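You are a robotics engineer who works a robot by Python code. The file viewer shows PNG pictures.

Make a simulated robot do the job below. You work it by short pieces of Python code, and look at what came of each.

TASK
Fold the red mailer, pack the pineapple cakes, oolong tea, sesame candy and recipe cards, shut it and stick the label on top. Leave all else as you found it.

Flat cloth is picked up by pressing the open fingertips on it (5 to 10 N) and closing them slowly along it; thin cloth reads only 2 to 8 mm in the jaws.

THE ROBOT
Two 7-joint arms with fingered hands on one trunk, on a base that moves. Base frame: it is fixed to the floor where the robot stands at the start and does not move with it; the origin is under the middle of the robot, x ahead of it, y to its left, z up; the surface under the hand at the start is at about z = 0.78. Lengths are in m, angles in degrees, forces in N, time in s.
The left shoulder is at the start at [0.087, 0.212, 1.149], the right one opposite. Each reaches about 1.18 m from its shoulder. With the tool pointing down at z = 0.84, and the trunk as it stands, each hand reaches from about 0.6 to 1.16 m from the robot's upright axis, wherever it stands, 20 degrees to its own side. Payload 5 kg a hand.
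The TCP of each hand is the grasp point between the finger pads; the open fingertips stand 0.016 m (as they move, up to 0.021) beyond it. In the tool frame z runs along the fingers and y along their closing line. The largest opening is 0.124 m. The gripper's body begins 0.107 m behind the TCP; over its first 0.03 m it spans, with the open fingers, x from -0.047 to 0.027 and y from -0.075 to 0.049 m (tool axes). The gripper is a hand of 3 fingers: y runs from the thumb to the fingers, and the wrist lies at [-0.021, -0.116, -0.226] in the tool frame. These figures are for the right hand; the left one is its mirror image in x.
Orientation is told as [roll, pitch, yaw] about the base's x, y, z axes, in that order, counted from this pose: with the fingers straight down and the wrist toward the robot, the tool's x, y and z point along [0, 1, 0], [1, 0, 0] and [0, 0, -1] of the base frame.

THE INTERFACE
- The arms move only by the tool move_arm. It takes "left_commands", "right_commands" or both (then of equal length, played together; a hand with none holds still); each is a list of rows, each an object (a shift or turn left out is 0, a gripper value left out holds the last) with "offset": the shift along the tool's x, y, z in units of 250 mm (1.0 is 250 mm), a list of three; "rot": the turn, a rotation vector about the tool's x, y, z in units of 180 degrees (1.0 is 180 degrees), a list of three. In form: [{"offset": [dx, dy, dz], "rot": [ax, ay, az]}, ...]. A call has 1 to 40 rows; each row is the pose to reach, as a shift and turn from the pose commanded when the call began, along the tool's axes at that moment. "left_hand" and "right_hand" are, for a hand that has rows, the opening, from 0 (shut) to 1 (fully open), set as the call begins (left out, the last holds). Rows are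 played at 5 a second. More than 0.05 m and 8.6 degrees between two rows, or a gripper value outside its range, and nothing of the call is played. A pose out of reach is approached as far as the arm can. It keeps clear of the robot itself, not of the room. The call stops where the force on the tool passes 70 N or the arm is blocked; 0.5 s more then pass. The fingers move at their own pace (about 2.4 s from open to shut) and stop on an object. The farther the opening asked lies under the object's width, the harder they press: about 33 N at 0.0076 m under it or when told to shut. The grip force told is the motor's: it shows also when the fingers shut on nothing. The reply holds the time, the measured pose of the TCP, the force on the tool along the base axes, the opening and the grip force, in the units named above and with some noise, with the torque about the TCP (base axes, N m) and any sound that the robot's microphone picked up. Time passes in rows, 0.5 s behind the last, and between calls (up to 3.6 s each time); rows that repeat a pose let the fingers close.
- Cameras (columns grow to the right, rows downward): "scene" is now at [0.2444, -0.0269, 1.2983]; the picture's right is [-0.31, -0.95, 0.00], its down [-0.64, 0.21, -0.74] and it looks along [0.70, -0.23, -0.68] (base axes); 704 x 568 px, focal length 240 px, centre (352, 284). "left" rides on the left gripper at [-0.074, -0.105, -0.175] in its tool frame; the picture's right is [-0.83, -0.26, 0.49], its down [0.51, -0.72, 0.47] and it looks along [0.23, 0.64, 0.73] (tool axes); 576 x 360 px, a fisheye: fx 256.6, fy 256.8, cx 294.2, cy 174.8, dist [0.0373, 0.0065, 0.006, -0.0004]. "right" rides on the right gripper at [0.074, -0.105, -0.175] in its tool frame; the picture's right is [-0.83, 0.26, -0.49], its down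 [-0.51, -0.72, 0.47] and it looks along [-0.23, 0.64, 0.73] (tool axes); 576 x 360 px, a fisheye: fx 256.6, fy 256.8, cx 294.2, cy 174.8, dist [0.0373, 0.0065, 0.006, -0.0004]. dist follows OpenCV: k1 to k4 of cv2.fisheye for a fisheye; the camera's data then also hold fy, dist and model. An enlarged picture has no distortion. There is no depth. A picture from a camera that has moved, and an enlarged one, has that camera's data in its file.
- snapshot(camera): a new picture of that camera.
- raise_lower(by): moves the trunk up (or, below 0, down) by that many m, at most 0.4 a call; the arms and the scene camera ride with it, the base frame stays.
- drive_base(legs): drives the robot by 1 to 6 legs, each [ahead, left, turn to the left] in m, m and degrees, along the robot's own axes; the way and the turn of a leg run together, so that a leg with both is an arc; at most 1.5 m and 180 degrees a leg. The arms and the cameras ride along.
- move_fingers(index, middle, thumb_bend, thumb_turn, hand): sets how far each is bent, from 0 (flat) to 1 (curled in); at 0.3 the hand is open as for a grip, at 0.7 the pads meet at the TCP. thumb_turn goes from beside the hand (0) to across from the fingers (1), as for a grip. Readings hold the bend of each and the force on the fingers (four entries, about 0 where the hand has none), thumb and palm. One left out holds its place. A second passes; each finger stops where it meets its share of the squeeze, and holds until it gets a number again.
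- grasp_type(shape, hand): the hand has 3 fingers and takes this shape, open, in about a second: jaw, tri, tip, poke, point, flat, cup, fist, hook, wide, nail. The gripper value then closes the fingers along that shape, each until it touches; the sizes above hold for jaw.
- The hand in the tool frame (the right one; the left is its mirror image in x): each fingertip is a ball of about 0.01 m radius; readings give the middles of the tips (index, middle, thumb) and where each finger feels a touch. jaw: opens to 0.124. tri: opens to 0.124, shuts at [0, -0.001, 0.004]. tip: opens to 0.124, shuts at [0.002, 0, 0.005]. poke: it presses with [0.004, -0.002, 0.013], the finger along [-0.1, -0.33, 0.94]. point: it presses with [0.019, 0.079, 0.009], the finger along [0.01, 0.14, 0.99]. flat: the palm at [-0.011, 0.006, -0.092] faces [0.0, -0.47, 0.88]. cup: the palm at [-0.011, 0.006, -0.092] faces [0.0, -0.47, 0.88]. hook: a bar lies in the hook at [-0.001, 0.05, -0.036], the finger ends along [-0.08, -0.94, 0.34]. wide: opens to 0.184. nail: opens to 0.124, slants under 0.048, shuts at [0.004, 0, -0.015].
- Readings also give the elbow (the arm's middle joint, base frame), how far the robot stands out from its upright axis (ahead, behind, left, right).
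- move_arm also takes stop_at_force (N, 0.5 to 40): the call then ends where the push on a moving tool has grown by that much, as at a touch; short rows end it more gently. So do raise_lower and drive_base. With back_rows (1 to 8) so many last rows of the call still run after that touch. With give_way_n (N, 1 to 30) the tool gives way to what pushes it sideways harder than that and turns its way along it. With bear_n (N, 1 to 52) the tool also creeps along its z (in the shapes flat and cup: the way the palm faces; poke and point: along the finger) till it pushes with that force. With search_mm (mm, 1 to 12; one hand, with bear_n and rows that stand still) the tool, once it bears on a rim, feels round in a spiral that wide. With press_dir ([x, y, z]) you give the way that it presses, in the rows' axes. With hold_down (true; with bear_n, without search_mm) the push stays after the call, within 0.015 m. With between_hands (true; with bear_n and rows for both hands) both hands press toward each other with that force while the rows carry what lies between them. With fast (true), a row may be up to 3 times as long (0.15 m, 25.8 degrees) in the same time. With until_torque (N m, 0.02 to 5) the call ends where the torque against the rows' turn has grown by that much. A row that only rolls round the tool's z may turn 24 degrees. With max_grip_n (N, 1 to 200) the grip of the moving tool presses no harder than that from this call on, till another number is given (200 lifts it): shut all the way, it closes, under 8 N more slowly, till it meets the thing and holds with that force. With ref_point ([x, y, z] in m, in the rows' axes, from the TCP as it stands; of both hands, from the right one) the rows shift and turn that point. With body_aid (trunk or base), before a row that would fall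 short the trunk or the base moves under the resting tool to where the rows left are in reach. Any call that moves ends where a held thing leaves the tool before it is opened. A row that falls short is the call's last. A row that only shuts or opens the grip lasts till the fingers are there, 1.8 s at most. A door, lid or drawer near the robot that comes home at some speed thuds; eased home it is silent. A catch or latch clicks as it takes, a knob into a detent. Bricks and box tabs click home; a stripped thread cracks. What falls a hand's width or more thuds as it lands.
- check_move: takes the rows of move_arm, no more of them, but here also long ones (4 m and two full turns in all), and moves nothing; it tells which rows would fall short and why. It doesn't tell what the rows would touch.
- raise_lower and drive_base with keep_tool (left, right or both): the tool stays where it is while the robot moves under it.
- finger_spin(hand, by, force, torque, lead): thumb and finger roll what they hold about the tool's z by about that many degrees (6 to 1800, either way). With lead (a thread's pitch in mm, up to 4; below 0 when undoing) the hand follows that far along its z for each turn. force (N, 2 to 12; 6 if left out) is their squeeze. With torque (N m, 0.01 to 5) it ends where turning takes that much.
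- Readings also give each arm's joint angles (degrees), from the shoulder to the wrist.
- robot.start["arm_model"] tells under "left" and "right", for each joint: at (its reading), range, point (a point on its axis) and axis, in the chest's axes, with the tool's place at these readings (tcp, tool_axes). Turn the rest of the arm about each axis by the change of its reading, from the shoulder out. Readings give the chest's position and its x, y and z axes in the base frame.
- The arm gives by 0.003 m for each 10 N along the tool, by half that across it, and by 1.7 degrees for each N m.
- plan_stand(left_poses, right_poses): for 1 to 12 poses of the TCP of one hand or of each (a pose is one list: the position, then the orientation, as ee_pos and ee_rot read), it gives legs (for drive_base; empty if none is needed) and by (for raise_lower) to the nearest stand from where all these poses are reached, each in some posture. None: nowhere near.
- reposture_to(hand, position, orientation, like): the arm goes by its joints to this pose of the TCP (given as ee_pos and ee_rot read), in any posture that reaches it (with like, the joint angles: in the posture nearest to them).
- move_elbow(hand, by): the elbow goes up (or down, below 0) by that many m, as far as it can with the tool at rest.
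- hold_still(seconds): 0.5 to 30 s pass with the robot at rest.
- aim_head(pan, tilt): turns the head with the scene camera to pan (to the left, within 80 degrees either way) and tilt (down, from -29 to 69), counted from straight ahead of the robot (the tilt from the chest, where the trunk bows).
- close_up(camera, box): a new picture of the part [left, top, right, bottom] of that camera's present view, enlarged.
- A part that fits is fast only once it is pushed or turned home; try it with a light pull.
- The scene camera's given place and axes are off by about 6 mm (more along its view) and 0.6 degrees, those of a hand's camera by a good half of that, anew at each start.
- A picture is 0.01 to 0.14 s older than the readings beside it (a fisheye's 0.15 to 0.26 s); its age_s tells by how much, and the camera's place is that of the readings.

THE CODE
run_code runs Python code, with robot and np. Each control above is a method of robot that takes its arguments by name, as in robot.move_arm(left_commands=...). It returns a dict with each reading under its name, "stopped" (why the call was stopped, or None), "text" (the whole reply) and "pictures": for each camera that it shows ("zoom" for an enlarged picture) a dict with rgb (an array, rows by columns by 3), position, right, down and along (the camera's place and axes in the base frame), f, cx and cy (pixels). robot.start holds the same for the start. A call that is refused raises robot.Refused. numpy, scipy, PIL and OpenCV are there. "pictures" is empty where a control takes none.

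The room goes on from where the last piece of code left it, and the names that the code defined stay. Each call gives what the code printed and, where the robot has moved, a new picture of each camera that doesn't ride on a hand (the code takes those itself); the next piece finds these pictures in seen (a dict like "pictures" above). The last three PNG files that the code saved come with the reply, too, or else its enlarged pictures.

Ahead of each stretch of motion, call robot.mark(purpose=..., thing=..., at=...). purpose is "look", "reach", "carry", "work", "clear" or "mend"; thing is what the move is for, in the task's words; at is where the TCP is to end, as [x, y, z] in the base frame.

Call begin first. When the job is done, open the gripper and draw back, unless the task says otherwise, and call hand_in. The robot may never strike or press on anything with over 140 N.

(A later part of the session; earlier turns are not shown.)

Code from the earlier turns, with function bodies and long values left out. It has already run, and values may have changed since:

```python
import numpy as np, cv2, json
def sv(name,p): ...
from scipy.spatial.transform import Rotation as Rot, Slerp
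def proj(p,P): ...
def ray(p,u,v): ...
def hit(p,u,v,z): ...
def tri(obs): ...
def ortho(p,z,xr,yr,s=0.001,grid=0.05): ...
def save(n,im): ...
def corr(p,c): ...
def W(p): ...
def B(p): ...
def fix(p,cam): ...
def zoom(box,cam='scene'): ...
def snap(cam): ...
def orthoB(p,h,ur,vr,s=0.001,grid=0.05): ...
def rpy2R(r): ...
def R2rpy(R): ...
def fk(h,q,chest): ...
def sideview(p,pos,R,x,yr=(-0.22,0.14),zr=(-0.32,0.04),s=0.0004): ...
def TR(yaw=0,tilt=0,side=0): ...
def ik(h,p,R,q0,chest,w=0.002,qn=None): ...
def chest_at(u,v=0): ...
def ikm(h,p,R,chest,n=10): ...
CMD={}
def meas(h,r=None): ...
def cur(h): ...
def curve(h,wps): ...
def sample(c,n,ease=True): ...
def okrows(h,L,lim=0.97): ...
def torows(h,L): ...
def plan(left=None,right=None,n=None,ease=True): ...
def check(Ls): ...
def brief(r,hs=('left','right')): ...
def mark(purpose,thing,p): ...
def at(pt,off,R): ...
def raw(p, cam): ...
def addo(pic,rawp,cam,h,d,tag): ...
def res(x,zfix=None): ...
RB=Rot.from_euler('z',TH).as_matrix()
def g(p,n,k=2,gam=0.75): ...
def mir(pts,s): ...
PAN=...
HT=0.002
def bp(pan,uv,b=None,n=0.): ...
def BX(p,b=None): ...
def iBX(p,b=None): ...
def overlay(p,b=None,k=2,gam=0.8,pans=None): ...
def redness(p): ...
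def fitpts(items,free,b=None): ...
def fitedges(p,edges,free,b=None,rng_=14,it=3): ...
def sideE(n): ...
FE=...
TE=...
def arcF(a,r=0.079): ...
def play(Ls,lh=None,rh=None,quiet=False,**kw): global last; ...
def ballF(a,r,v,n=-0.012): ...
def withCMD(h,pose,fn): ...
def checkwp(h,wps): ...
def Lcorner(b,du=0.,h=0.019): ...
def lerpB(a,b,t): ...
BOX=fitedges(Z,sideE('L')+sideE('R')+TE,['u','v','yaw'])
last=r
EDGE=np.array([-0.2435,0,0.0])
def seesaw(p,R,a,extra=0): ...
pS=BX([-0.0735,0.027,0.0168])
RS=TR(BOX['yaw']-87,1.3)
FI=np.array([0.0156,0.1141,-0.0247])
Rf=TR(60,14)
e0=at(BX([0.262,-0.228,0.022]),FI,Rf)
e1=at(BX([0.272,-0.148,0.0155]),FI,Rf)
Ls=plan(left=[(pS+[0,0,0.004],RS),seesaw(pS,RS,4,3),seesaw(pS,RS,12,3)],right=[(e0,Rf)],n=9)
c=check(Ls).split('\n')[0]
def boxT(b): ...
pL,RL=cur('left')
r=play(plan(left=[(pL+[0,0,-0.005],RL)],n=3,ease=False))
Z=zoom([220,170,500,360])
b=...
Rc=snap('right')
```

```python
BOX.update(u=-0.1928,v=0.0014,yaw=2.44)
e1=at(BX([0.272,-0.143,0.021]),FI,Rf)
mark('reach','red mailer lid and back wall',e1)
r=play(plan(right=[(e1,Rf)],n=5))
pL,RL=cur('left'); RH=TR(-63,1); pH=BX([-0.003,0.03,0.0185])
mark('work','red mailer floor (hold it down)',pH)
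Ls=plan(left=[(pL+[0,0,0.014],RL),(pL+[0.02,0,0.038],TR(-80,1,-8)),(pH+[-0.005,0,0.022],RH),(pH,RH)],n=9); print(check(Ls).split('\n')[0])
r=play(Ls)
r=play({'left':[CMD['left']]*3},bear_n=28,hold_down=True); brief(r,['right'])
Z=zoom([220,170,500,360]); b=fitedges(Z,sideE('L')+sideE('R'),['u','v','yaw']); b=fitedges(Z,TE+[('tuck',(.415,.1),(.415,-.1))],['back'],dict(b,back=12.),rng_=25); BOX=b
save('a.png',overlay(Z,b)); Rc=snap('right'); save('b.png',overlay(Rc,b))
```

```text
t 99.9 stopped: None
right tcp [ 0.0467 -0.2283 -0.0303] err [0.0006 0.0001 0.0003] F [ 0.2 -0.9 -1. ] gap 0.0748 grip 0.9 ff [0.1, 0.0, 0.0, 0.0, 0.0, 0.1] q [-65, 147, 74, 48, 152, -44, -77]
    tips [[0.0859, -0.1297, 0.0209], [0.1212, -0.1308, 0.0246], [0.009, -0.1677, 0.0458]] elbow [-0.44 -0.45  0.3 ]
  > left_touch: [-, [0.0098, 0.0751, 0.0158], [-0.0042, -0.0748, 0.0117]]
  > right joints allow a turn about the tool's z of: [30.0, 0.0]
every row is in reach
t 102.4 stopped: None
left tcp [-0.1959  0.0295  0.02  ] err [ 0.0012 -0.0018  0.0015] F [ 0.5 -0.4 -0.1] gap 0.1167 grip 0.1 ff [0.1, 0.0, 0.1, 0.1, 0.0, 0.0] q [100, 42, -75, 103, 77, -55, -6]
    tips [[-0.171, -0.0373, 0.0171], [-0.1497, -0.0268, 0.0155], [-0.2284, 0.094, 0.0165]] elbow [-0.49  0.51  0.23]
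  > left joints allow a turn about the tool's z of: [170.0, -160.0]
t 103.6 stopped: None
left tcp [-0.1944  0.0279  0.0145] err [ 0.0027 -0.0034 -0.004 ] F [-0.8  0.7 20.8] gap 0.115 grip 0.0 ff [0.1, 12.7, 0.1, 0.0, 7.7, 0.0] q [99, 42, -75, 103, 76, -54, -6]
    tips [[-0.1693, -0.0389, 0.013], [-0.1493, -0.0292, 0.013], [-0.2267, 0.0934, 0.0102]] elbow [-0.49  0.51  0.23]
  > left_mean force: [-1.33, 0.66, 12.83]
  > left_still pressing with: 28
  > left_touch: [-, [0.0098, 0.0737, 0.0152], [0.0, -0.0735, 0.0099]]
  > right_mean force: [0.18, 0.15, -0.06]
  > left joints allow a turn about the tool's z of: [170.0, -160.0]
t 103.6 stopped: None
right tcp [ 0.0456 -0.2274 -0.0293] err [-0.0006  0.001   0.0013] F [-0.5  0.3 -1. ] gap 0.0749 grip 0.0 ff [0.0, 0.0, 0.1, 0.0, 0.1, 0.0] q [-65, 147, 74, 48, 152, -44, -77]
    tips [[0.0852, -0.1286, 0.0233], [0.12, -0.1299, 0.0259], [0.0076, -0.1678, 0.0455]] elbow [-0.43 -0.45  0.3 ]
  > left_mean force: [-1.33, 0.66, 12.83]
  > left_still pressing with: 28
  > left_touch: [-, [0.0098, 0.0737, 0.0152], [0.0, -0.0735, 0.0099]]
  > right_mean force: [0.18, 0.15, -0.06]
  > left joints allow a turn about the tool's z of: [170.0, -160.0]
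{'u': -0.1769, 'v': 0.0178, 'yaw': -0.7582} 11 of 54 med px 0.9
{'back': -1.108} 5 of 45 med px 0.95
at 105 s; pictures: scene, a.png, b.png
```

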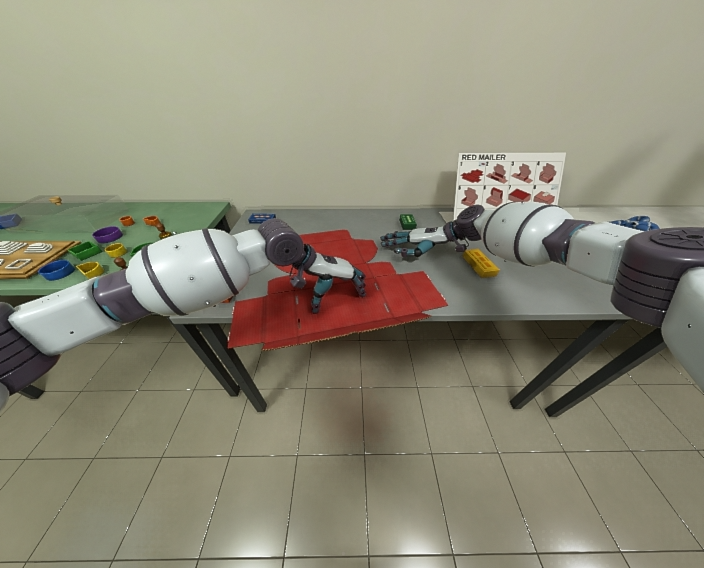

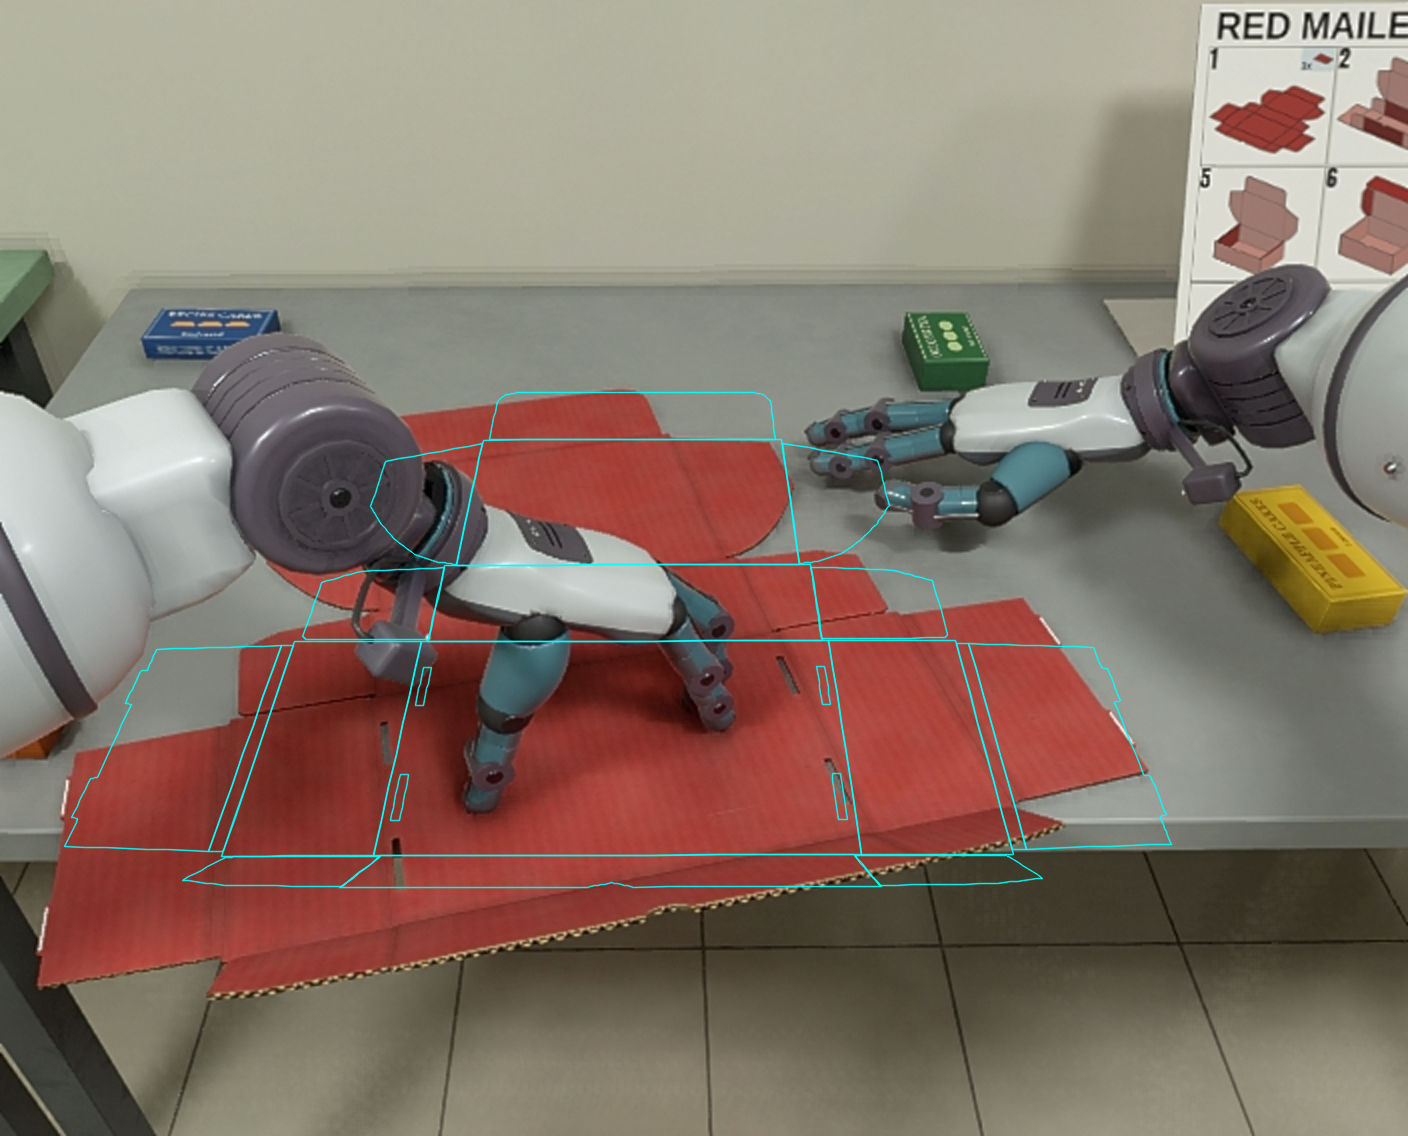

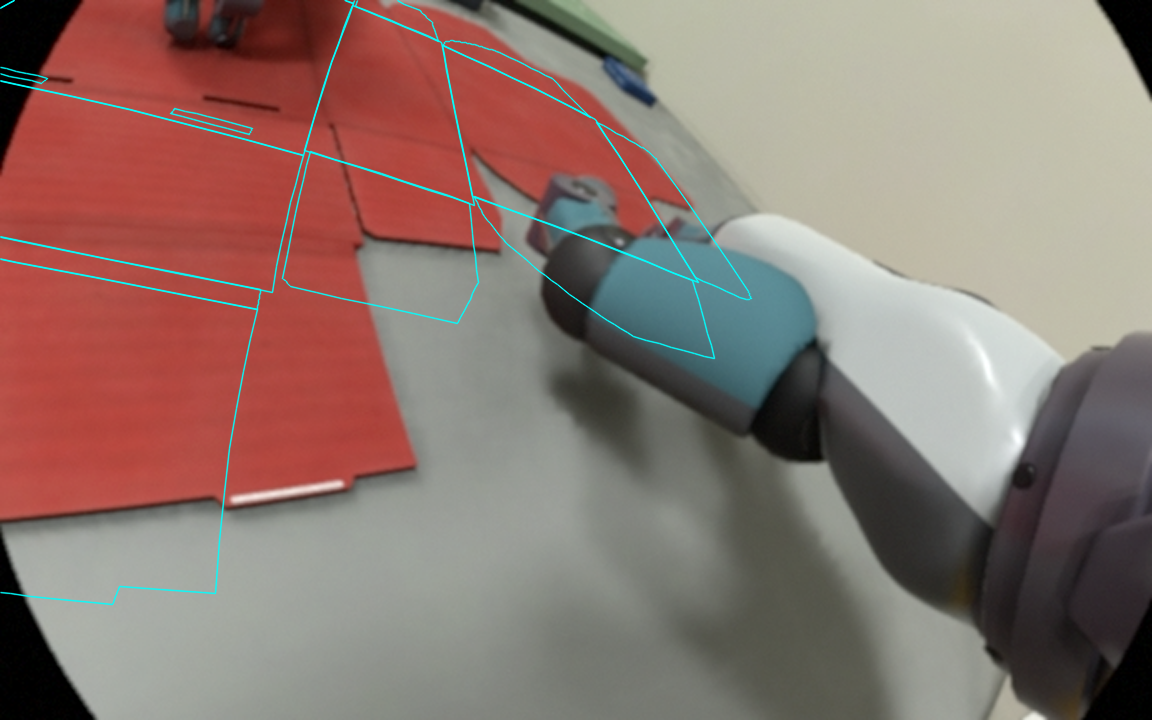

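```python
BOX.update(back=0.,pitch=0.)
BOX=fitpts([(Z,'inL',(-.0807,.3013),(39/2,985/2)),(Z,'inR',(-.0807,-.3013),(1147/2,771/2)),(Z,'inL',(.0807,.3013),(76/2,752/2)),(Z,'inR',(.0807,-.3013),(1023/2,599/2))],['u','v','yaw'])
BOX=fitedges(Z,sideE('L')+sideE('R')+TE,['u','v','yaw']); fitedges(Z,FE[:2],['front'])
print(iBX(B(meas('left')[0])),[np.round(iBX(B(meas('left')[0]+meas('left')[1]@np.array(t))),3) for t in last['left_fingertips']])
BT=dict(BOX,u=-0.197,v=0.0,yaw=0.)
Rg=TR(62,12); g0=at(BX([0.125,-0.17,0.0135]),FI,Rg); print(BX([0.125,-0.17,0]),BX([0.125,-0.17,0],BT))
print(checkwp('right',[(g0,Rg),(at(BX([0.125,-0.17,0.0135],BT),FI,Rg),Rg)]))
save('a.png',orthoB(Z,0.0,(-0.4,0.3),(-0.5,0.5),0.0008,0.05))
```

```text
{'u': -0.1963, 'v': 0.0256, 'yaw': 12.6406} res mm [0.1 0.4 0.6 0.5]
{'u': -0.1961, 'v': 0.0261, 'yaw': 12.7497} 72 of 90 med px 0.26
{'front': 42.022} 18 of 18 med px 0.03
[0.00212667 0.00127441 0.0145    ] [array([ 0.012, -0.069,  0.013]), array([ 0.033, -0.064,  0.013]), array([-0.015,  0.072,  0.01 ])]
[-0.03671375 -0.11208313  0.        ] [-0.072 -0.17   0.   ]
every row is in reach
at 107 s; pictures: scene, a.png
```

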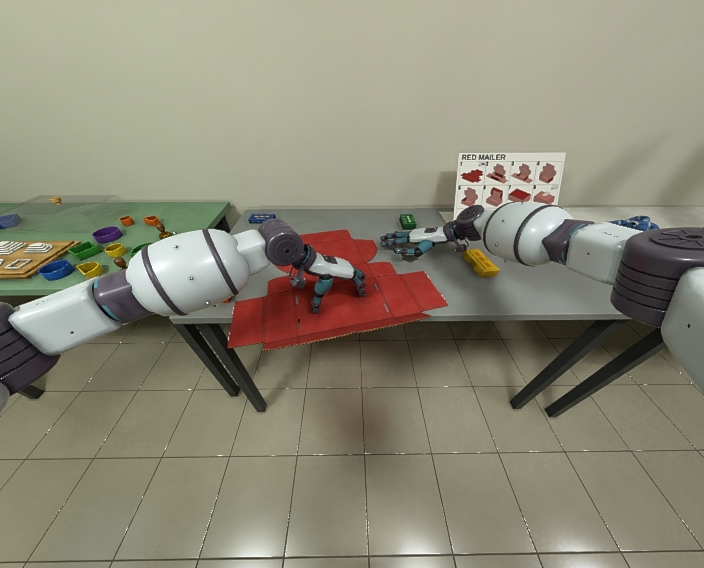

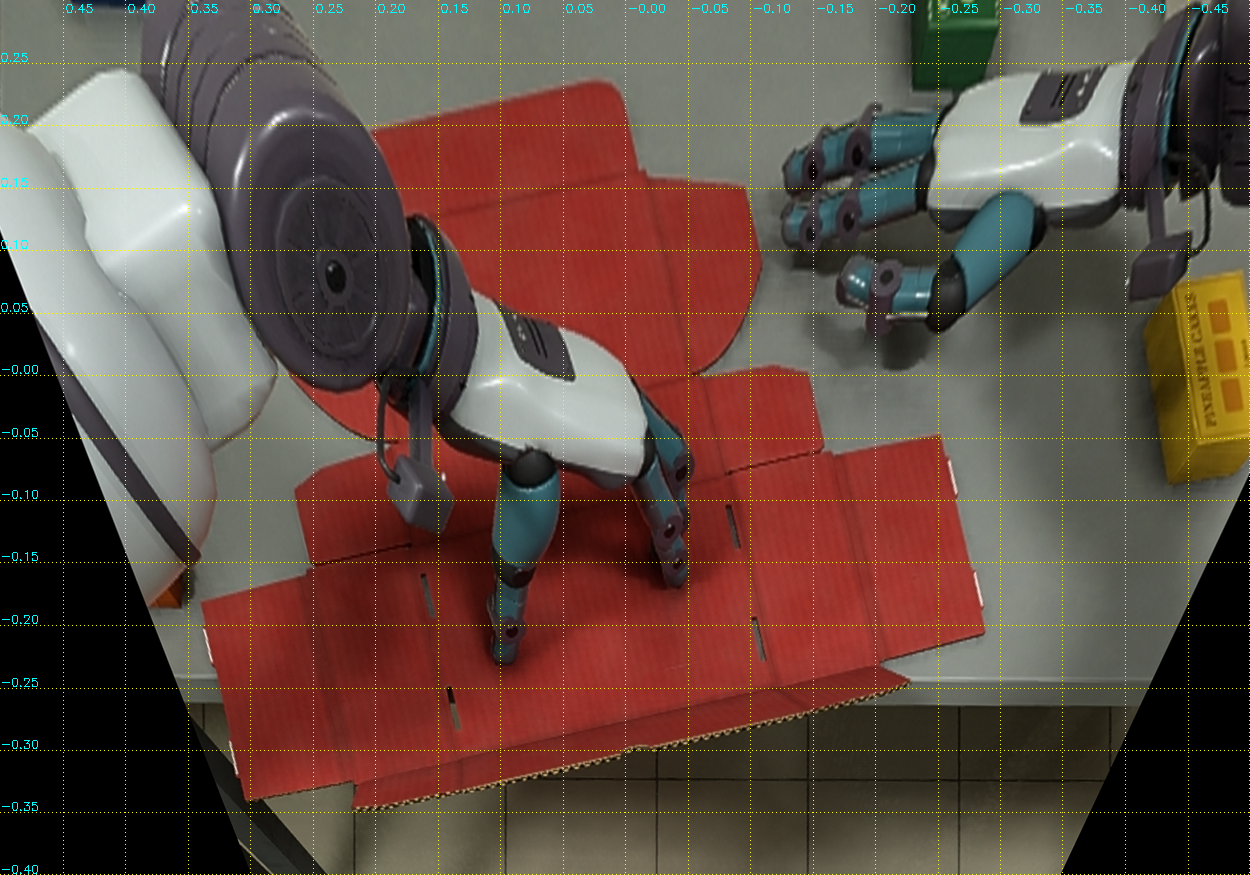

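```python
mark('mend','red mailer (square it again)',at(BX([0.125,-0.17,0.0135],BT),FI,Rg))
r=play(plan(right=[(g0+[0.02,0,0.016],Rg),(g0+[0,0,0.008],Rg)],n=5),quiet=True)
r=play(plan(right=[(g0+[0,0,-0.008],Rg)],n=4,ease=False),stop_at_force=4)
r=play({'left':[CMD['left']]*4},bear_n=4)
pL,RL=cur('left'); pR,RR=cur('right'); qL=iBX(pL); qR=iBX(pR+RB.T@RR@FI)
LL=[];LR=[]
for t in [0.0,0.05,0.18,0.36,0.56,0.76,0.92,1.0]:
    b=lerpB(BOX,BT,t); dR=Rot.from_euler('z',b['yaw']-BOX['yaw'],degrees=True).as_matrix()
    LL.append((W(BX(qL,b)),dR@RL)); LR.append((W(at(BX(qR,b)-[0,0,0.002],FI,RR)),RR))
r=play({'left':LL,'right':LR})
Z=zoom([220,170,500,360]); BOX=fitedges(Z,sideE('L')+sideE('R')+TE,['u','v','yaw'],BT,rng_=25,it=4); save('a.png',overlay(Z))
```

```text
t 111.2 stopped: stopped in row 4 (right hand): the force on the tool changed by as much as was asked; the commanded pose now lies on the row's line, as far along as the tool got
right tcp [-0.0704 -0.2118 -0.0388] err [0.0026 0.0016 0.0036] F [-0.3 -0.9  3. ] gap 0.0745 grip 0.6 ff [1.7, 0.0, 0.0, 0.1, 0.0, 0.0] q [-59, 134, 67, 77, 145, -30, -69]
    tips [[-0.034, -0.1097, 0.0105], [0.0009, -0.1106, 0.0134], [-0.1099, -0.1513, 0.0362]] elbow [-0.49 -0.54  0.33]
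  > left_still pressing with: 28
  > left_touch: [-, [0.0108, 0.0747, 0.0165], [-0.0053, -0.0806, 0.0096]]
  > right_touch: [[0.016, 0.1132, -0.0166], -, -]
  > right joints allow a turn about the tool's z of: [40.0, -50.0]
  > stopped in row 4 (right hand): the force on the tool changed by as much as was asked; the commanded pose now lies on the row's line, as far along as the tool got
t 112.6 stopped: None
left tcp [-0.1962  0.0282  0.0179] err [-0.0022  0.0007  0.016 ] F [ 0.4 -1.6  4.3] gap 0.1095 grip 0.0 ff [0.0, 2.3, 0.0, 0.0, 1.6, 0.0] q [100, 42, -75, 104, 76, -55, -5]
    tips [[-0.171, -0.0385, 0.0158], [-0.15, -0.0279, 0.0149], [-0.2298, 0.0877, 0.0151]] elbow [-0.49  0.51  0.22]
  > left_mean force: [-0.47, 0.25, 9.16]
  > left_touch: [-, [0.0107, 0.0748, 0.0158], [-0.0088, -0.0755, 0.0117]]
  > right_mean force: [-0.65, -0.18, 2.35]
  > right_touch: [[0.0164, 0.1138, -0.0181], -, -]
  > left joints allow a turn about the tool's z of: [170.0, -160.0]
t 114.8 stopped: None
left tcp [-0.1956  0.0032  0.0174] err [0.001  0.0012 0.0013] F [-0.2  0.8  4.7] gap 0.1171 grip 0.1 ff [0.0, 3.7, 0.0, 0.0, 1.0, 0.0] q [100, 38, -74, 98, 86, -58, -22]
    tips [[-0.1856, -0.0674, 0.0152], [-0.1633, -0.063, 0.0145], [-0.213, 0.0728, 0.0137]] elbow [-0.47  0.48  0.22]
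right tcp [-0.1063 -0.2689 -0.0411] err [-0.0009  0.0014 -0.0003] F [0.9 1.  3.6] gap 0.075 grip 2.2 ff [2.8, 0.5, 0.0, 0.1, 0.0, 0.0] q [-60, 127, 68, 82, 144, -32, -71]
    tips [[-0.0696, -0.1669, 0.01], [-0.0358, -0.1681, 0.0111], [-0.1449, -0.2081, 0.0334]] elbow [-0.53 -0.58  0.34]
  > left_touch: [-, [0.0128, 0.0758, 0.016], [0.0003, -0.0722, 0.0121]]
  > right_touch: [[0.0156, 0.1154, -0.0196], [-0.0151, 0.1293, -0.0163], -]
  > left joints allow a turn about the tool's z of: [160.0, -170.0]
  > right joints allow a turn about the tool's z of: [50.0, -90.0]
{'u': -0.2006, 'v': 0.0013, 'yaw': 4.9495} 69 of 90 med px 0.28
at 115 s; pictures: scene, a.png
```

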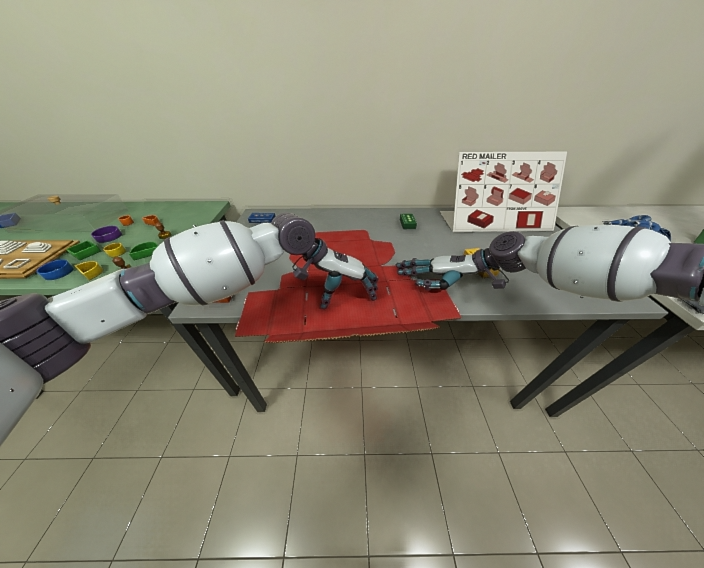

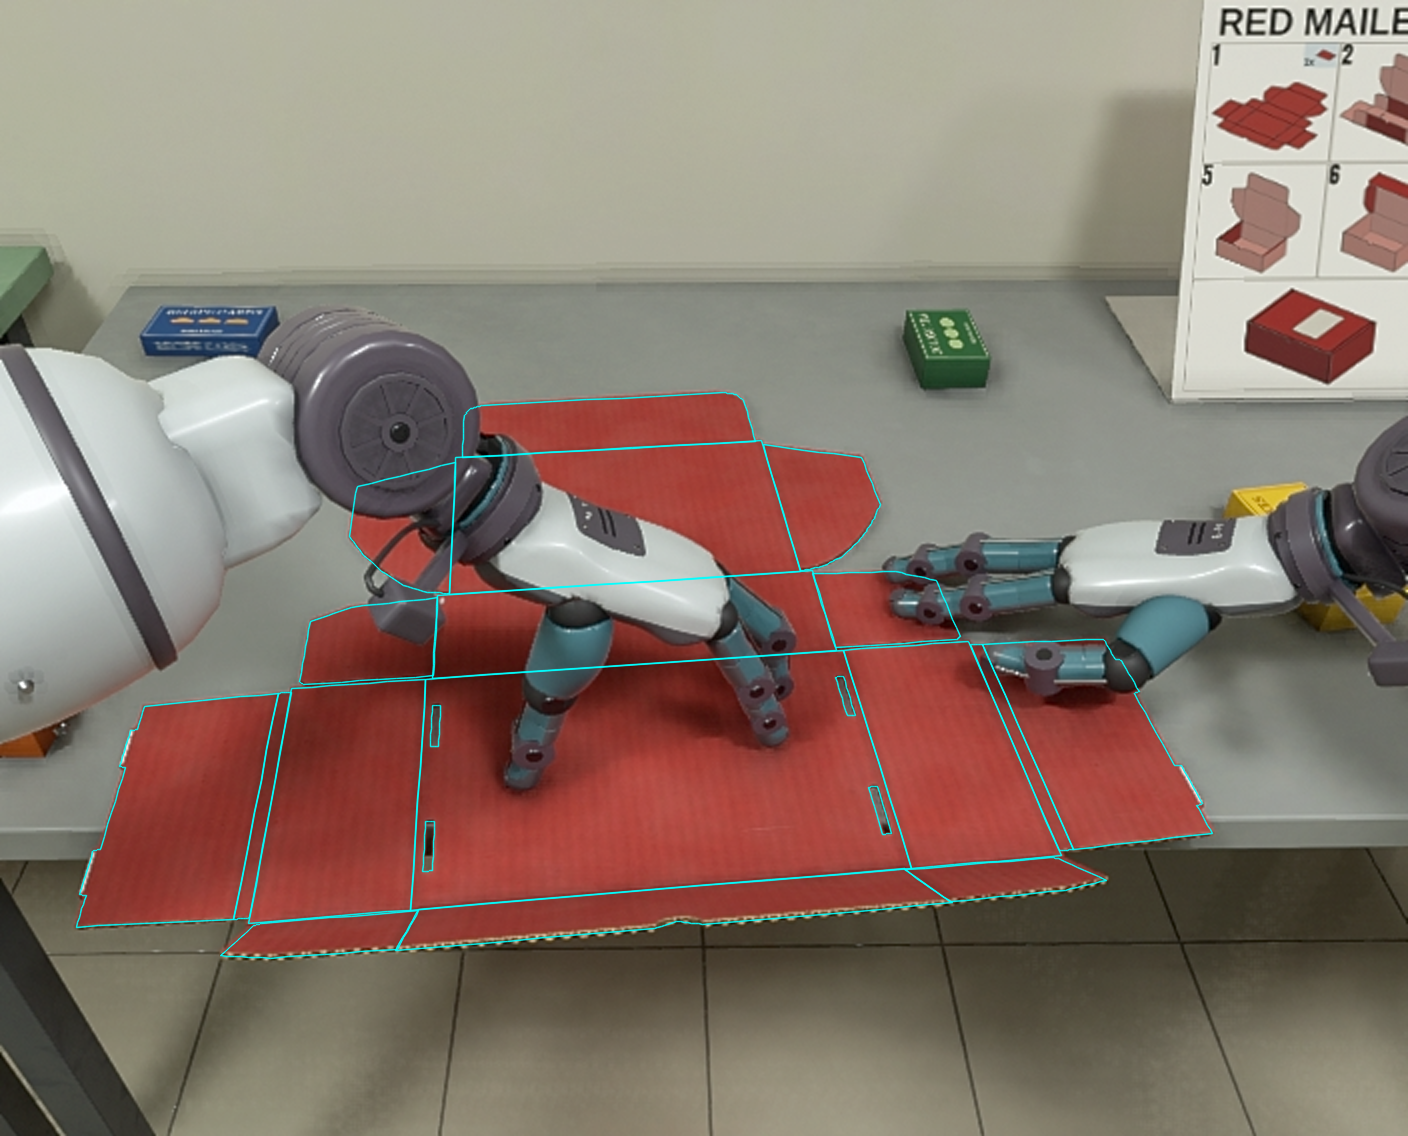

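```python
pL,RL=cur('left'); pR,RR=cur('right'); qL=iBX(pL); qR=iBX(pR+RB.T@RR@FI)
BT2=dict(BOX,u=-0.198,v=0.0,yaw=-2.0); LL=[];LR=[]
for t in [0.0,0.1,0.35,0.65,0.9,1.0]:
    b=lerpB(BOX,BT2,t); dR=Rot.from_euler('z',b['yaw']-BOX['yaw'],degrees=True).as_matrix()
    LL.append((W(BX(qL,b)+[0,0,0.0004]),dR@RL)); LR.append((W(at(BX(qR,b)-[0,0,0.0015],FI,RR)),RR))
r=play({'left':LL,'right':LR})
Z=zoom([220,170,500,360]); BOX=fitedges(Z,sideE('L')+sideE('R')+TE,['u','v','yaw'],BT,rng_=25,it=4); save('a.png',overlay(Z))
print([np.round(bp('base',(-.081,v)),4).tolist() for v in (.3,0,-.3)])
```

```text
t 116.5 stopped: None
left tcp [-0.1935  0.0007  0.018 ] err [0.0004 0.0005 0.0015] F [-0.  -0.4  4.8] gap 0.1154 grip 0.1 ff [0.1, 4.0, 0.0, 0.0, 0.9, 0.0] q [100, 37, -73, 96, 91, -60, -31]
    tips [[-0.1916, -0.0705, 0.0158], [-0.1685, -0.0688, 0.0154], [-0.2034, 0.0728, 0.0139]] elbow [-0.46  0.47  0.22]
right tcp [-0.1244 -0.2852 -0.0418] err [-0.      0.001   0.0005] F [1.1 1.4 5.1] gap 0.0756 grip 2.1 ff [3.5, 1.0, 0.0, 0.0, 0.0, 0.0] q [-60, 124, 68, 84, 144, -32, -72]
    tips [[-0.0875, -0.1829, 0.0114], [-0.052, -0.1841, 0.012], [-0.1637, -0.2251, 0.0331]] elbow [-0.56 -0.59  0.34]
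  > left_touch: [-, [0.0129, 0.0756, 0.0148], [0.0, -0.0727, 0.0116]]
  > right_touch: [[0.0152, 0.1153, -0.0202], [-0.0151, 0.13, -0.0166], -]
  > left joints allow a turn about the tool's z of: [150.0, -180.0]
  > right joints allow a turn about the tool's z of: [50.0, -130.0]
{'u': -0.2021, 'v': -0.0013, 'yaw': 2.5473} 82 of 90 med px 0.27
[[-0.2964, 0.2948, 0.002], [-0.283, -0.0049, 0.002], [-0.2697, -0.3046, 0.002]]
at 117 s; pictures: scene, a.png
```

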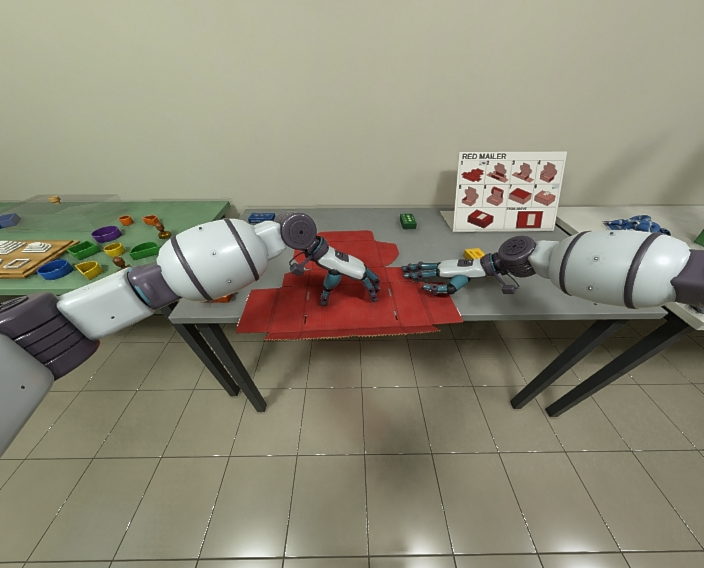

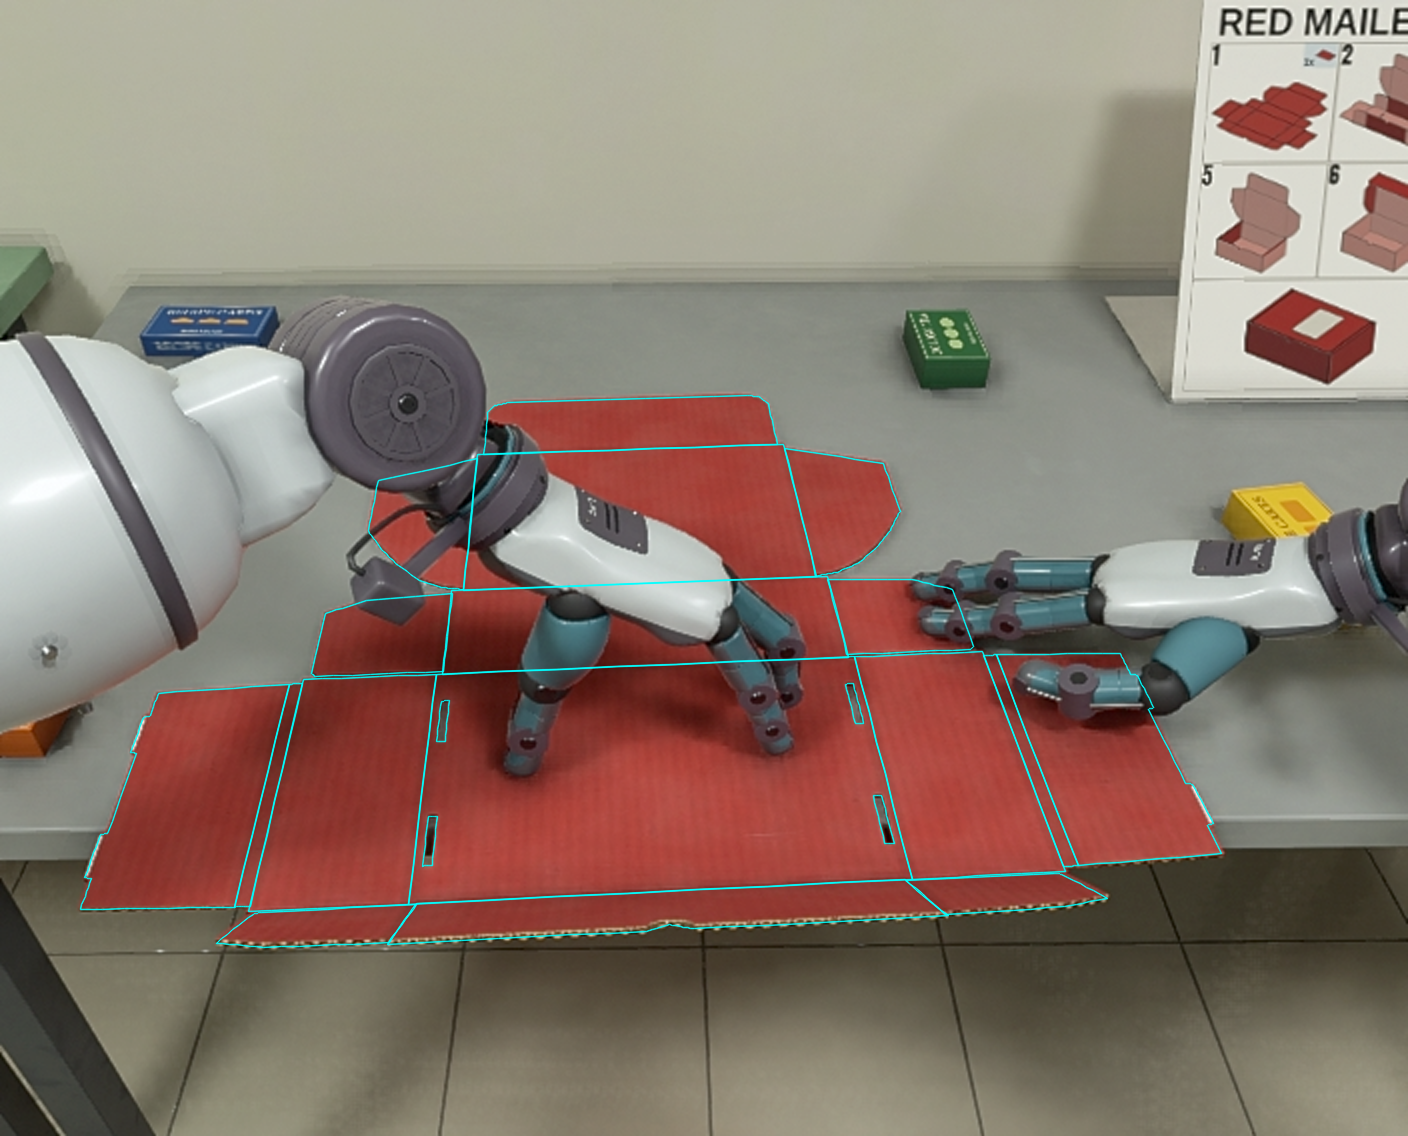

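```python
pL,RL=cur('left'); pR,RR=cur('right')
pS=BX([-0.023,0.034,0.017]); RS=TR(BOX['yaw']-45,2)
Rf=TR(62,14); e0=at(BX([0.262,-0.228,0.024]),FI,Rf); e1=at(BX([0.272,-0.143,0.021]),FI,Rf)
Ls=plan(left=[(pL+[0,0,0.012],RL),((pL+pS)/2+[0,0,0.016],TR(-60,2)),(pS+[0,0,0.008],RS),(pS+[0,0,0.001],RS)],right=[(pR+[0.004,0,0.016],RR),(e0+[-0.03,0,0.008],Rf),(e0,Rf)],n=9)
print(check(Ls).split('\n')[0])
mark('work','red mailer (tip it to lift the lid)',seesaw(pS,RS,12)[0])
r=play(Ls)
r=play({'left':[(W(p),R) for p,R in [seesaw(pS-[0,0,dz],RS,a) for a,dz in [(1,0.001),(4,0.002),(8,0.002),(11.5,0.002),(13,0.002)]]]})
Z=zoom([220,170,500,360]); b=fitedges(Z,sideE('L')+sideE('R')+TE+[('tuck',(.415,.1),(.415,-.1))],['u','v','yaw','pitch','back'],dict(BOX,pitch=11.,back=-3.5),rng_=30,it=4); print(bp('wR',(.27,-.193),b))
save('a.png',overlay(Z,b))
```

```text
every row is in reach
t 121.8 stopped: None
left tcp [-0.2254  0.0338  0.0171] err [ 0.0011  0.0021 -0.0009] F [1.1 1.  3. ] gap 0.1166 grip 0.0 ff [0.0, 1.8, 0.1, 0.0, 1.5, 0.0] q [97, 45, -74, 114, 55, -59, 28]
    tips [[-0.1785, -0.0198, 0.0152], [-0.1618, -0.0029, 0.0144], [-0.278, 0.083, 0.0131]] elbow [-0.51  0.52  0.22]
right tcp [ 0.0339 -0.318  -0.0304] err [-0.0005 -0.0008 -0.0028] F [ 0.9 -0.2  0.7] gap 0.0751 grip 0.0 ff [0.1, 0.1, 0.1, 0.0, 0.0, 0.1] q [-66, 144, 78, 42, 152, -54, -84]
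    tips [[0.0698, -0.2177, 0.0212], [0.1044, -0.218, 0.0234], [-0.0057, -0.2591, 0.0454]] elbow [-0.45 -0.47  0.29]
  > left_touch: [-, [0.0121, 0.0746, 0.0158], [0.0002, -0.0728, 0.0119]]
  > left joints allow a turn about the tool's z of: [200.0, -140.0]
  > right joints allow a turn about the tool's z of: [50.0, 0.0]
t 123.4 stopped: None
left tcp [-0.2309  0.0337  0.0183] err [-0.0005  0.002  -0.0001] F [-1.5  2.2  6. ] gap 0.1133 grip 0.0 ff [0.0, 1.5, 0.0, 0.1, 5.9, 0.0] q [94, 47, -75, 121, 37, -57, 34]
    tips [[-0.1846, -0.02, 0.0262], [-0.1682, -0.0031, 0.0292], [-0.2814, 0.0831, 0.0034]] elbow [-0.53  0.54  0.2 ]
  > left_touch: [-, [0.0104, 0.0754, 0.0163], [-0.0032, -0.0779, 0.0113]]
  > left joints allow a turn about the tool's z of: [220.0, -80.0]
{'u': -0.2028, 'v': -0.0013, 'yaw': 2.5367, 'pitch': 11.8201, 'back': -3.1157} 81 of 99 med px 0.25
[ 0.07010458 -0.1821392   0.05753944]
at 124 s; pictures: scene, a.png
```

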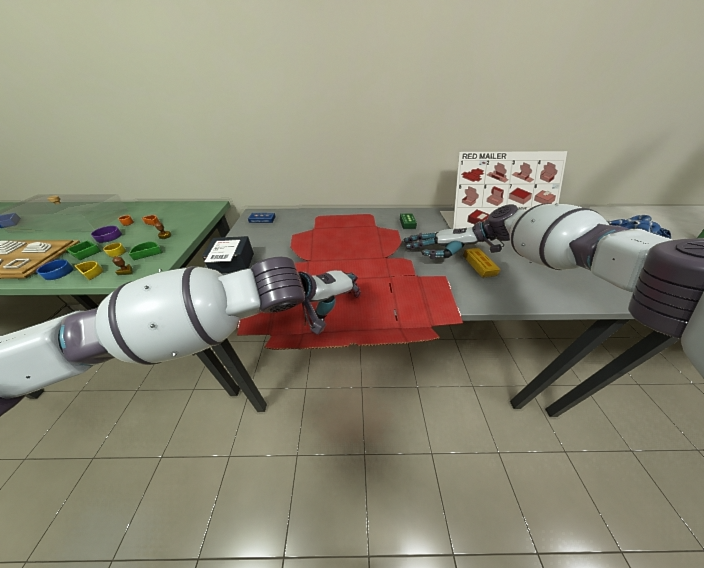

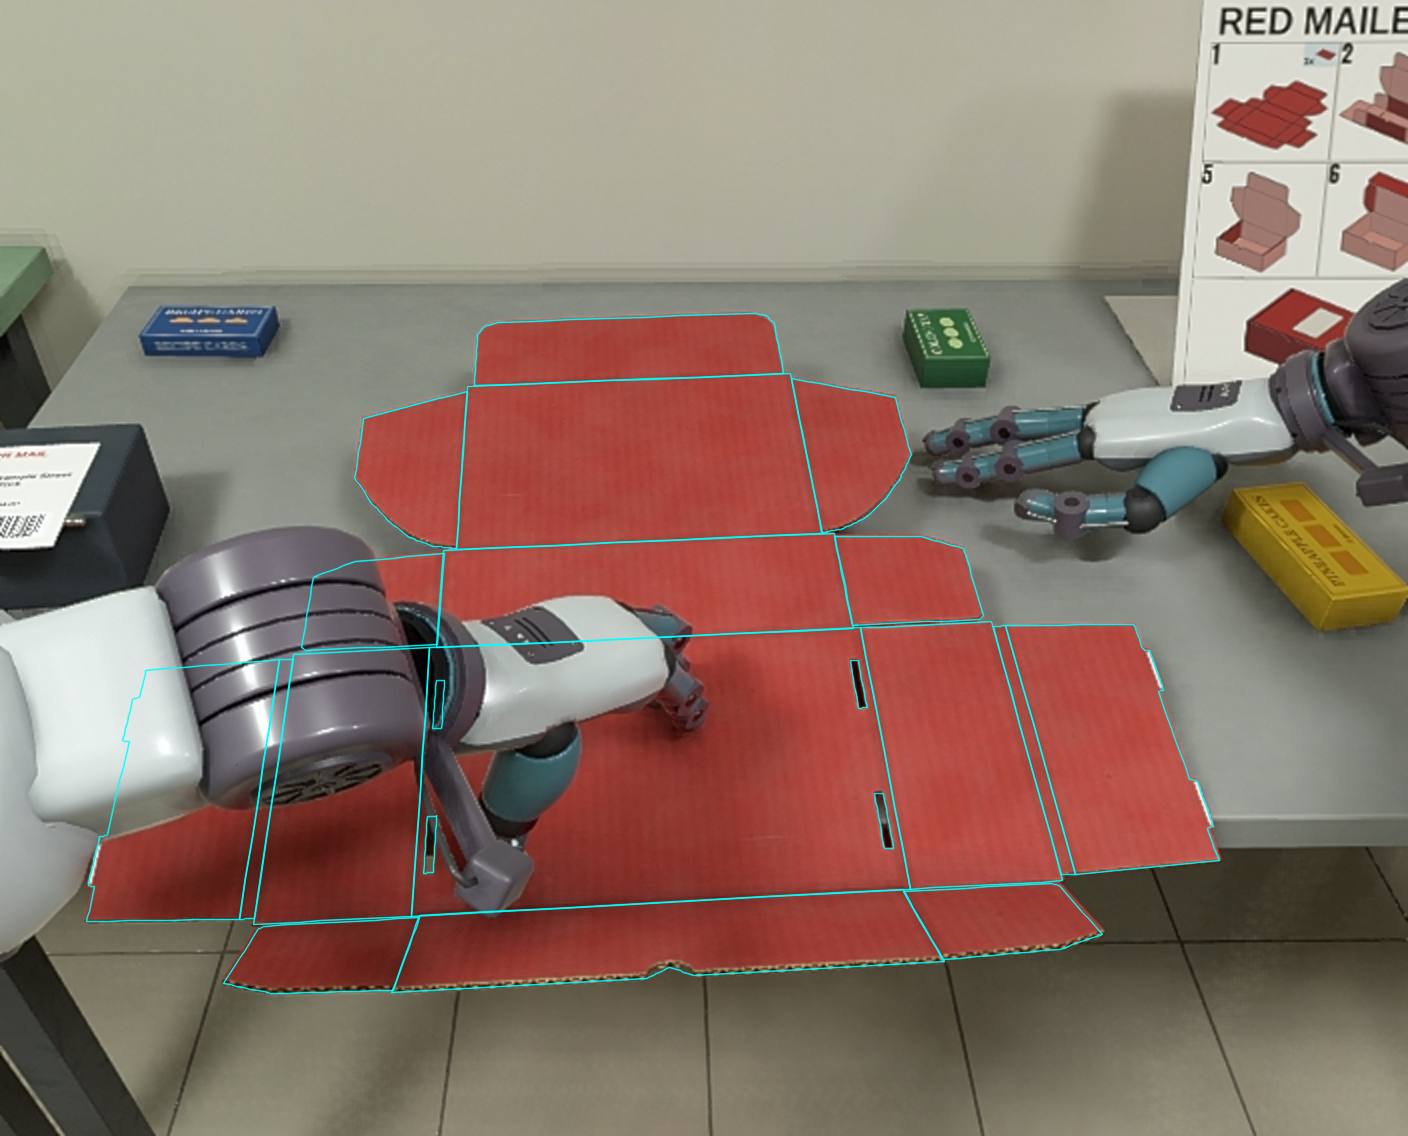

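```python
e1=at(BX([0.274,-0.143,0.0215]),FI,Rf)
mark('reach','red mailer lid and back wall',e1)
r=play(plan(right=[(e1,Rf)],n=5))
mark('work','red mailer back wall',e1)
r=play({'left':[(W(p),R) for p,R in [seesaw(pS-[0,0,dz],RS,a) for a,dz in [(12,0.006),(9,0.009),(5,0.010),(1,0.010),(-1,0.010)]]]})
r=play({'left':[CMD['left']]*2},bear_n=30,hold_down=True); brief(r,['right'])
Z=zoom([220,170,500,360]); b=fitedges(Z,sideE('L')+sideE('R'),['u','v','yaw']); b=fitedges(Z,TE+[('tuck',(.415,.1),(.415,-.1))],['back','wR'],dict(b,back=12.),rng_=25); BOX=b
save('a.png',overlay(Z,b)); Rc=snap('right'); save('b.png',overlay(Rc,b))
```

```text
t 125.2 stopped: None
right tcp [ 0.0415 -0.2329 -0.031 ] err [-0.0011 -0.0011 -0.0009] F [ 0.   0.1 -0.4] gap 0.0746 grip 0.4 ff [0.7, 0.1, 0.0, 0.0, 0.0, 0.1] q [-64, 147, 74, 48, 152, -47, -78]
    tips [[0.077, -0.1315, 0.0187], [0.112, -0.1329, 0.0228], [0.0019, -0.174, 0.0448]] elbow [-0.43 -0.45  0.3 ]
  > left_touch: [-, [0.0095, 0.0755, 0.0157], [-0.0062, -0.0782, 0.0106]]
  > right_touch: [[0.0196, 0.0682, -0.0807], -, -]
  > right joints allow a turn about the tool's z of: [40.0, 0.0]
t 126.8 stopped: None
left tcp [-0.2252  0.0324  0.0172] err [0.0013 0.0007 0.0105] F [-2.4  2.1 21.6] gap 0.1115 grip 0.1 ff [0.0, 12.8, 0.1, 0.0, 8.5, 0.1] q [97, 45, -75, 114, 55, -59, 29]
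    tips [[-0.1778, -0.0209, 0.0158], [-0.1623, -0.0048, 0.0147], [-0.2773, 0.0785, 0.0129]] elbow [-0.51  0.52  0.22]
  > left_touch: [-, [0.0139, 0.0734, 0.0158], [-0.0051, -0.0788, 0.0108]]
  > right_touch: [[0.0213, 0.0708, -0.077], -, -]
  > left joints allow a turn about the tool's z of: [200.0, -140.0]
t 127.4 stopped: None
left tcp [-0.2253  0.0321  0.017 ] err [0.0012 0.0004 0.0103] F [-2.7  3.5 27.4] gap 0.1115 grip 0.0 ff [0.0, 15.0, 0.0, 0.1, 13.0, 0.0] q [97, 45, -75, 114, 55, -59, 29]
    tips [[-0.1779, -0.0212, 0.0153], [-0.1624, -0.005, 0.0142], [-0.2765, 0.0792, 0.013]] elbow [-0.5   0.52  0.22]
  > left_mean force: [-2.63, 2.99, 25.14]
  > left_still pressing with: 30
  > left_touch: [-, [0.015, 0.0734, 0.0158], [-0.0053, -0.0794, 0.0113]]
  > right_mean force: [0.63, -0.23, -1.3]
  > right_touch: [[0.0206, 0.0712, -0.0777], -, -]
  > left joints allow a turn about the tool's z of: [200.0, -140.0]
t 127.4 stopped: None
right tcp [ 0.0396 -0.234  -0.0307] err [-0.003  -0.0023 -0.0006] F [-0.3 -1.9 -1.9] gap 0.0748 grip 1.2 ff [2.0, 0.1, 0.0, 0.1, 0.0, 0.0] q [-65, 147, 74, 47, 152, -47, -78]
    tips [[0.0758, -0.1341, 0.0196], [0.1102, -0.134, 0.0229], [0.0001, -0.175, 0.045]] elbow [-0.43 -0.45  0.3 ]
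  > left_mean force: [-2.63, 2.99, 25.14]
  > left_still pressing with: 30
  > left_touch: [-, [0.015, 0.0734, 0.0158], [-0.0053, -0.0794, 0.0113]]
  > right_mean force: [0.63, -0.23, -1.3]
  > right_touch: [[0.0206, 0.0712, -0.0777], -, -]
  > left joints allow a turn about the tool's z of: [200.0, -140.0]
{'u': -0.2014, 'v': -0.0012, 'yaw': 2.9114} 51 of 54 med px 0.25
{'back': 13.8779, 'wR': 12.4517} 37 of 45 med px 0.32
at 129 s; pictures: scene, a.png, b.png
```

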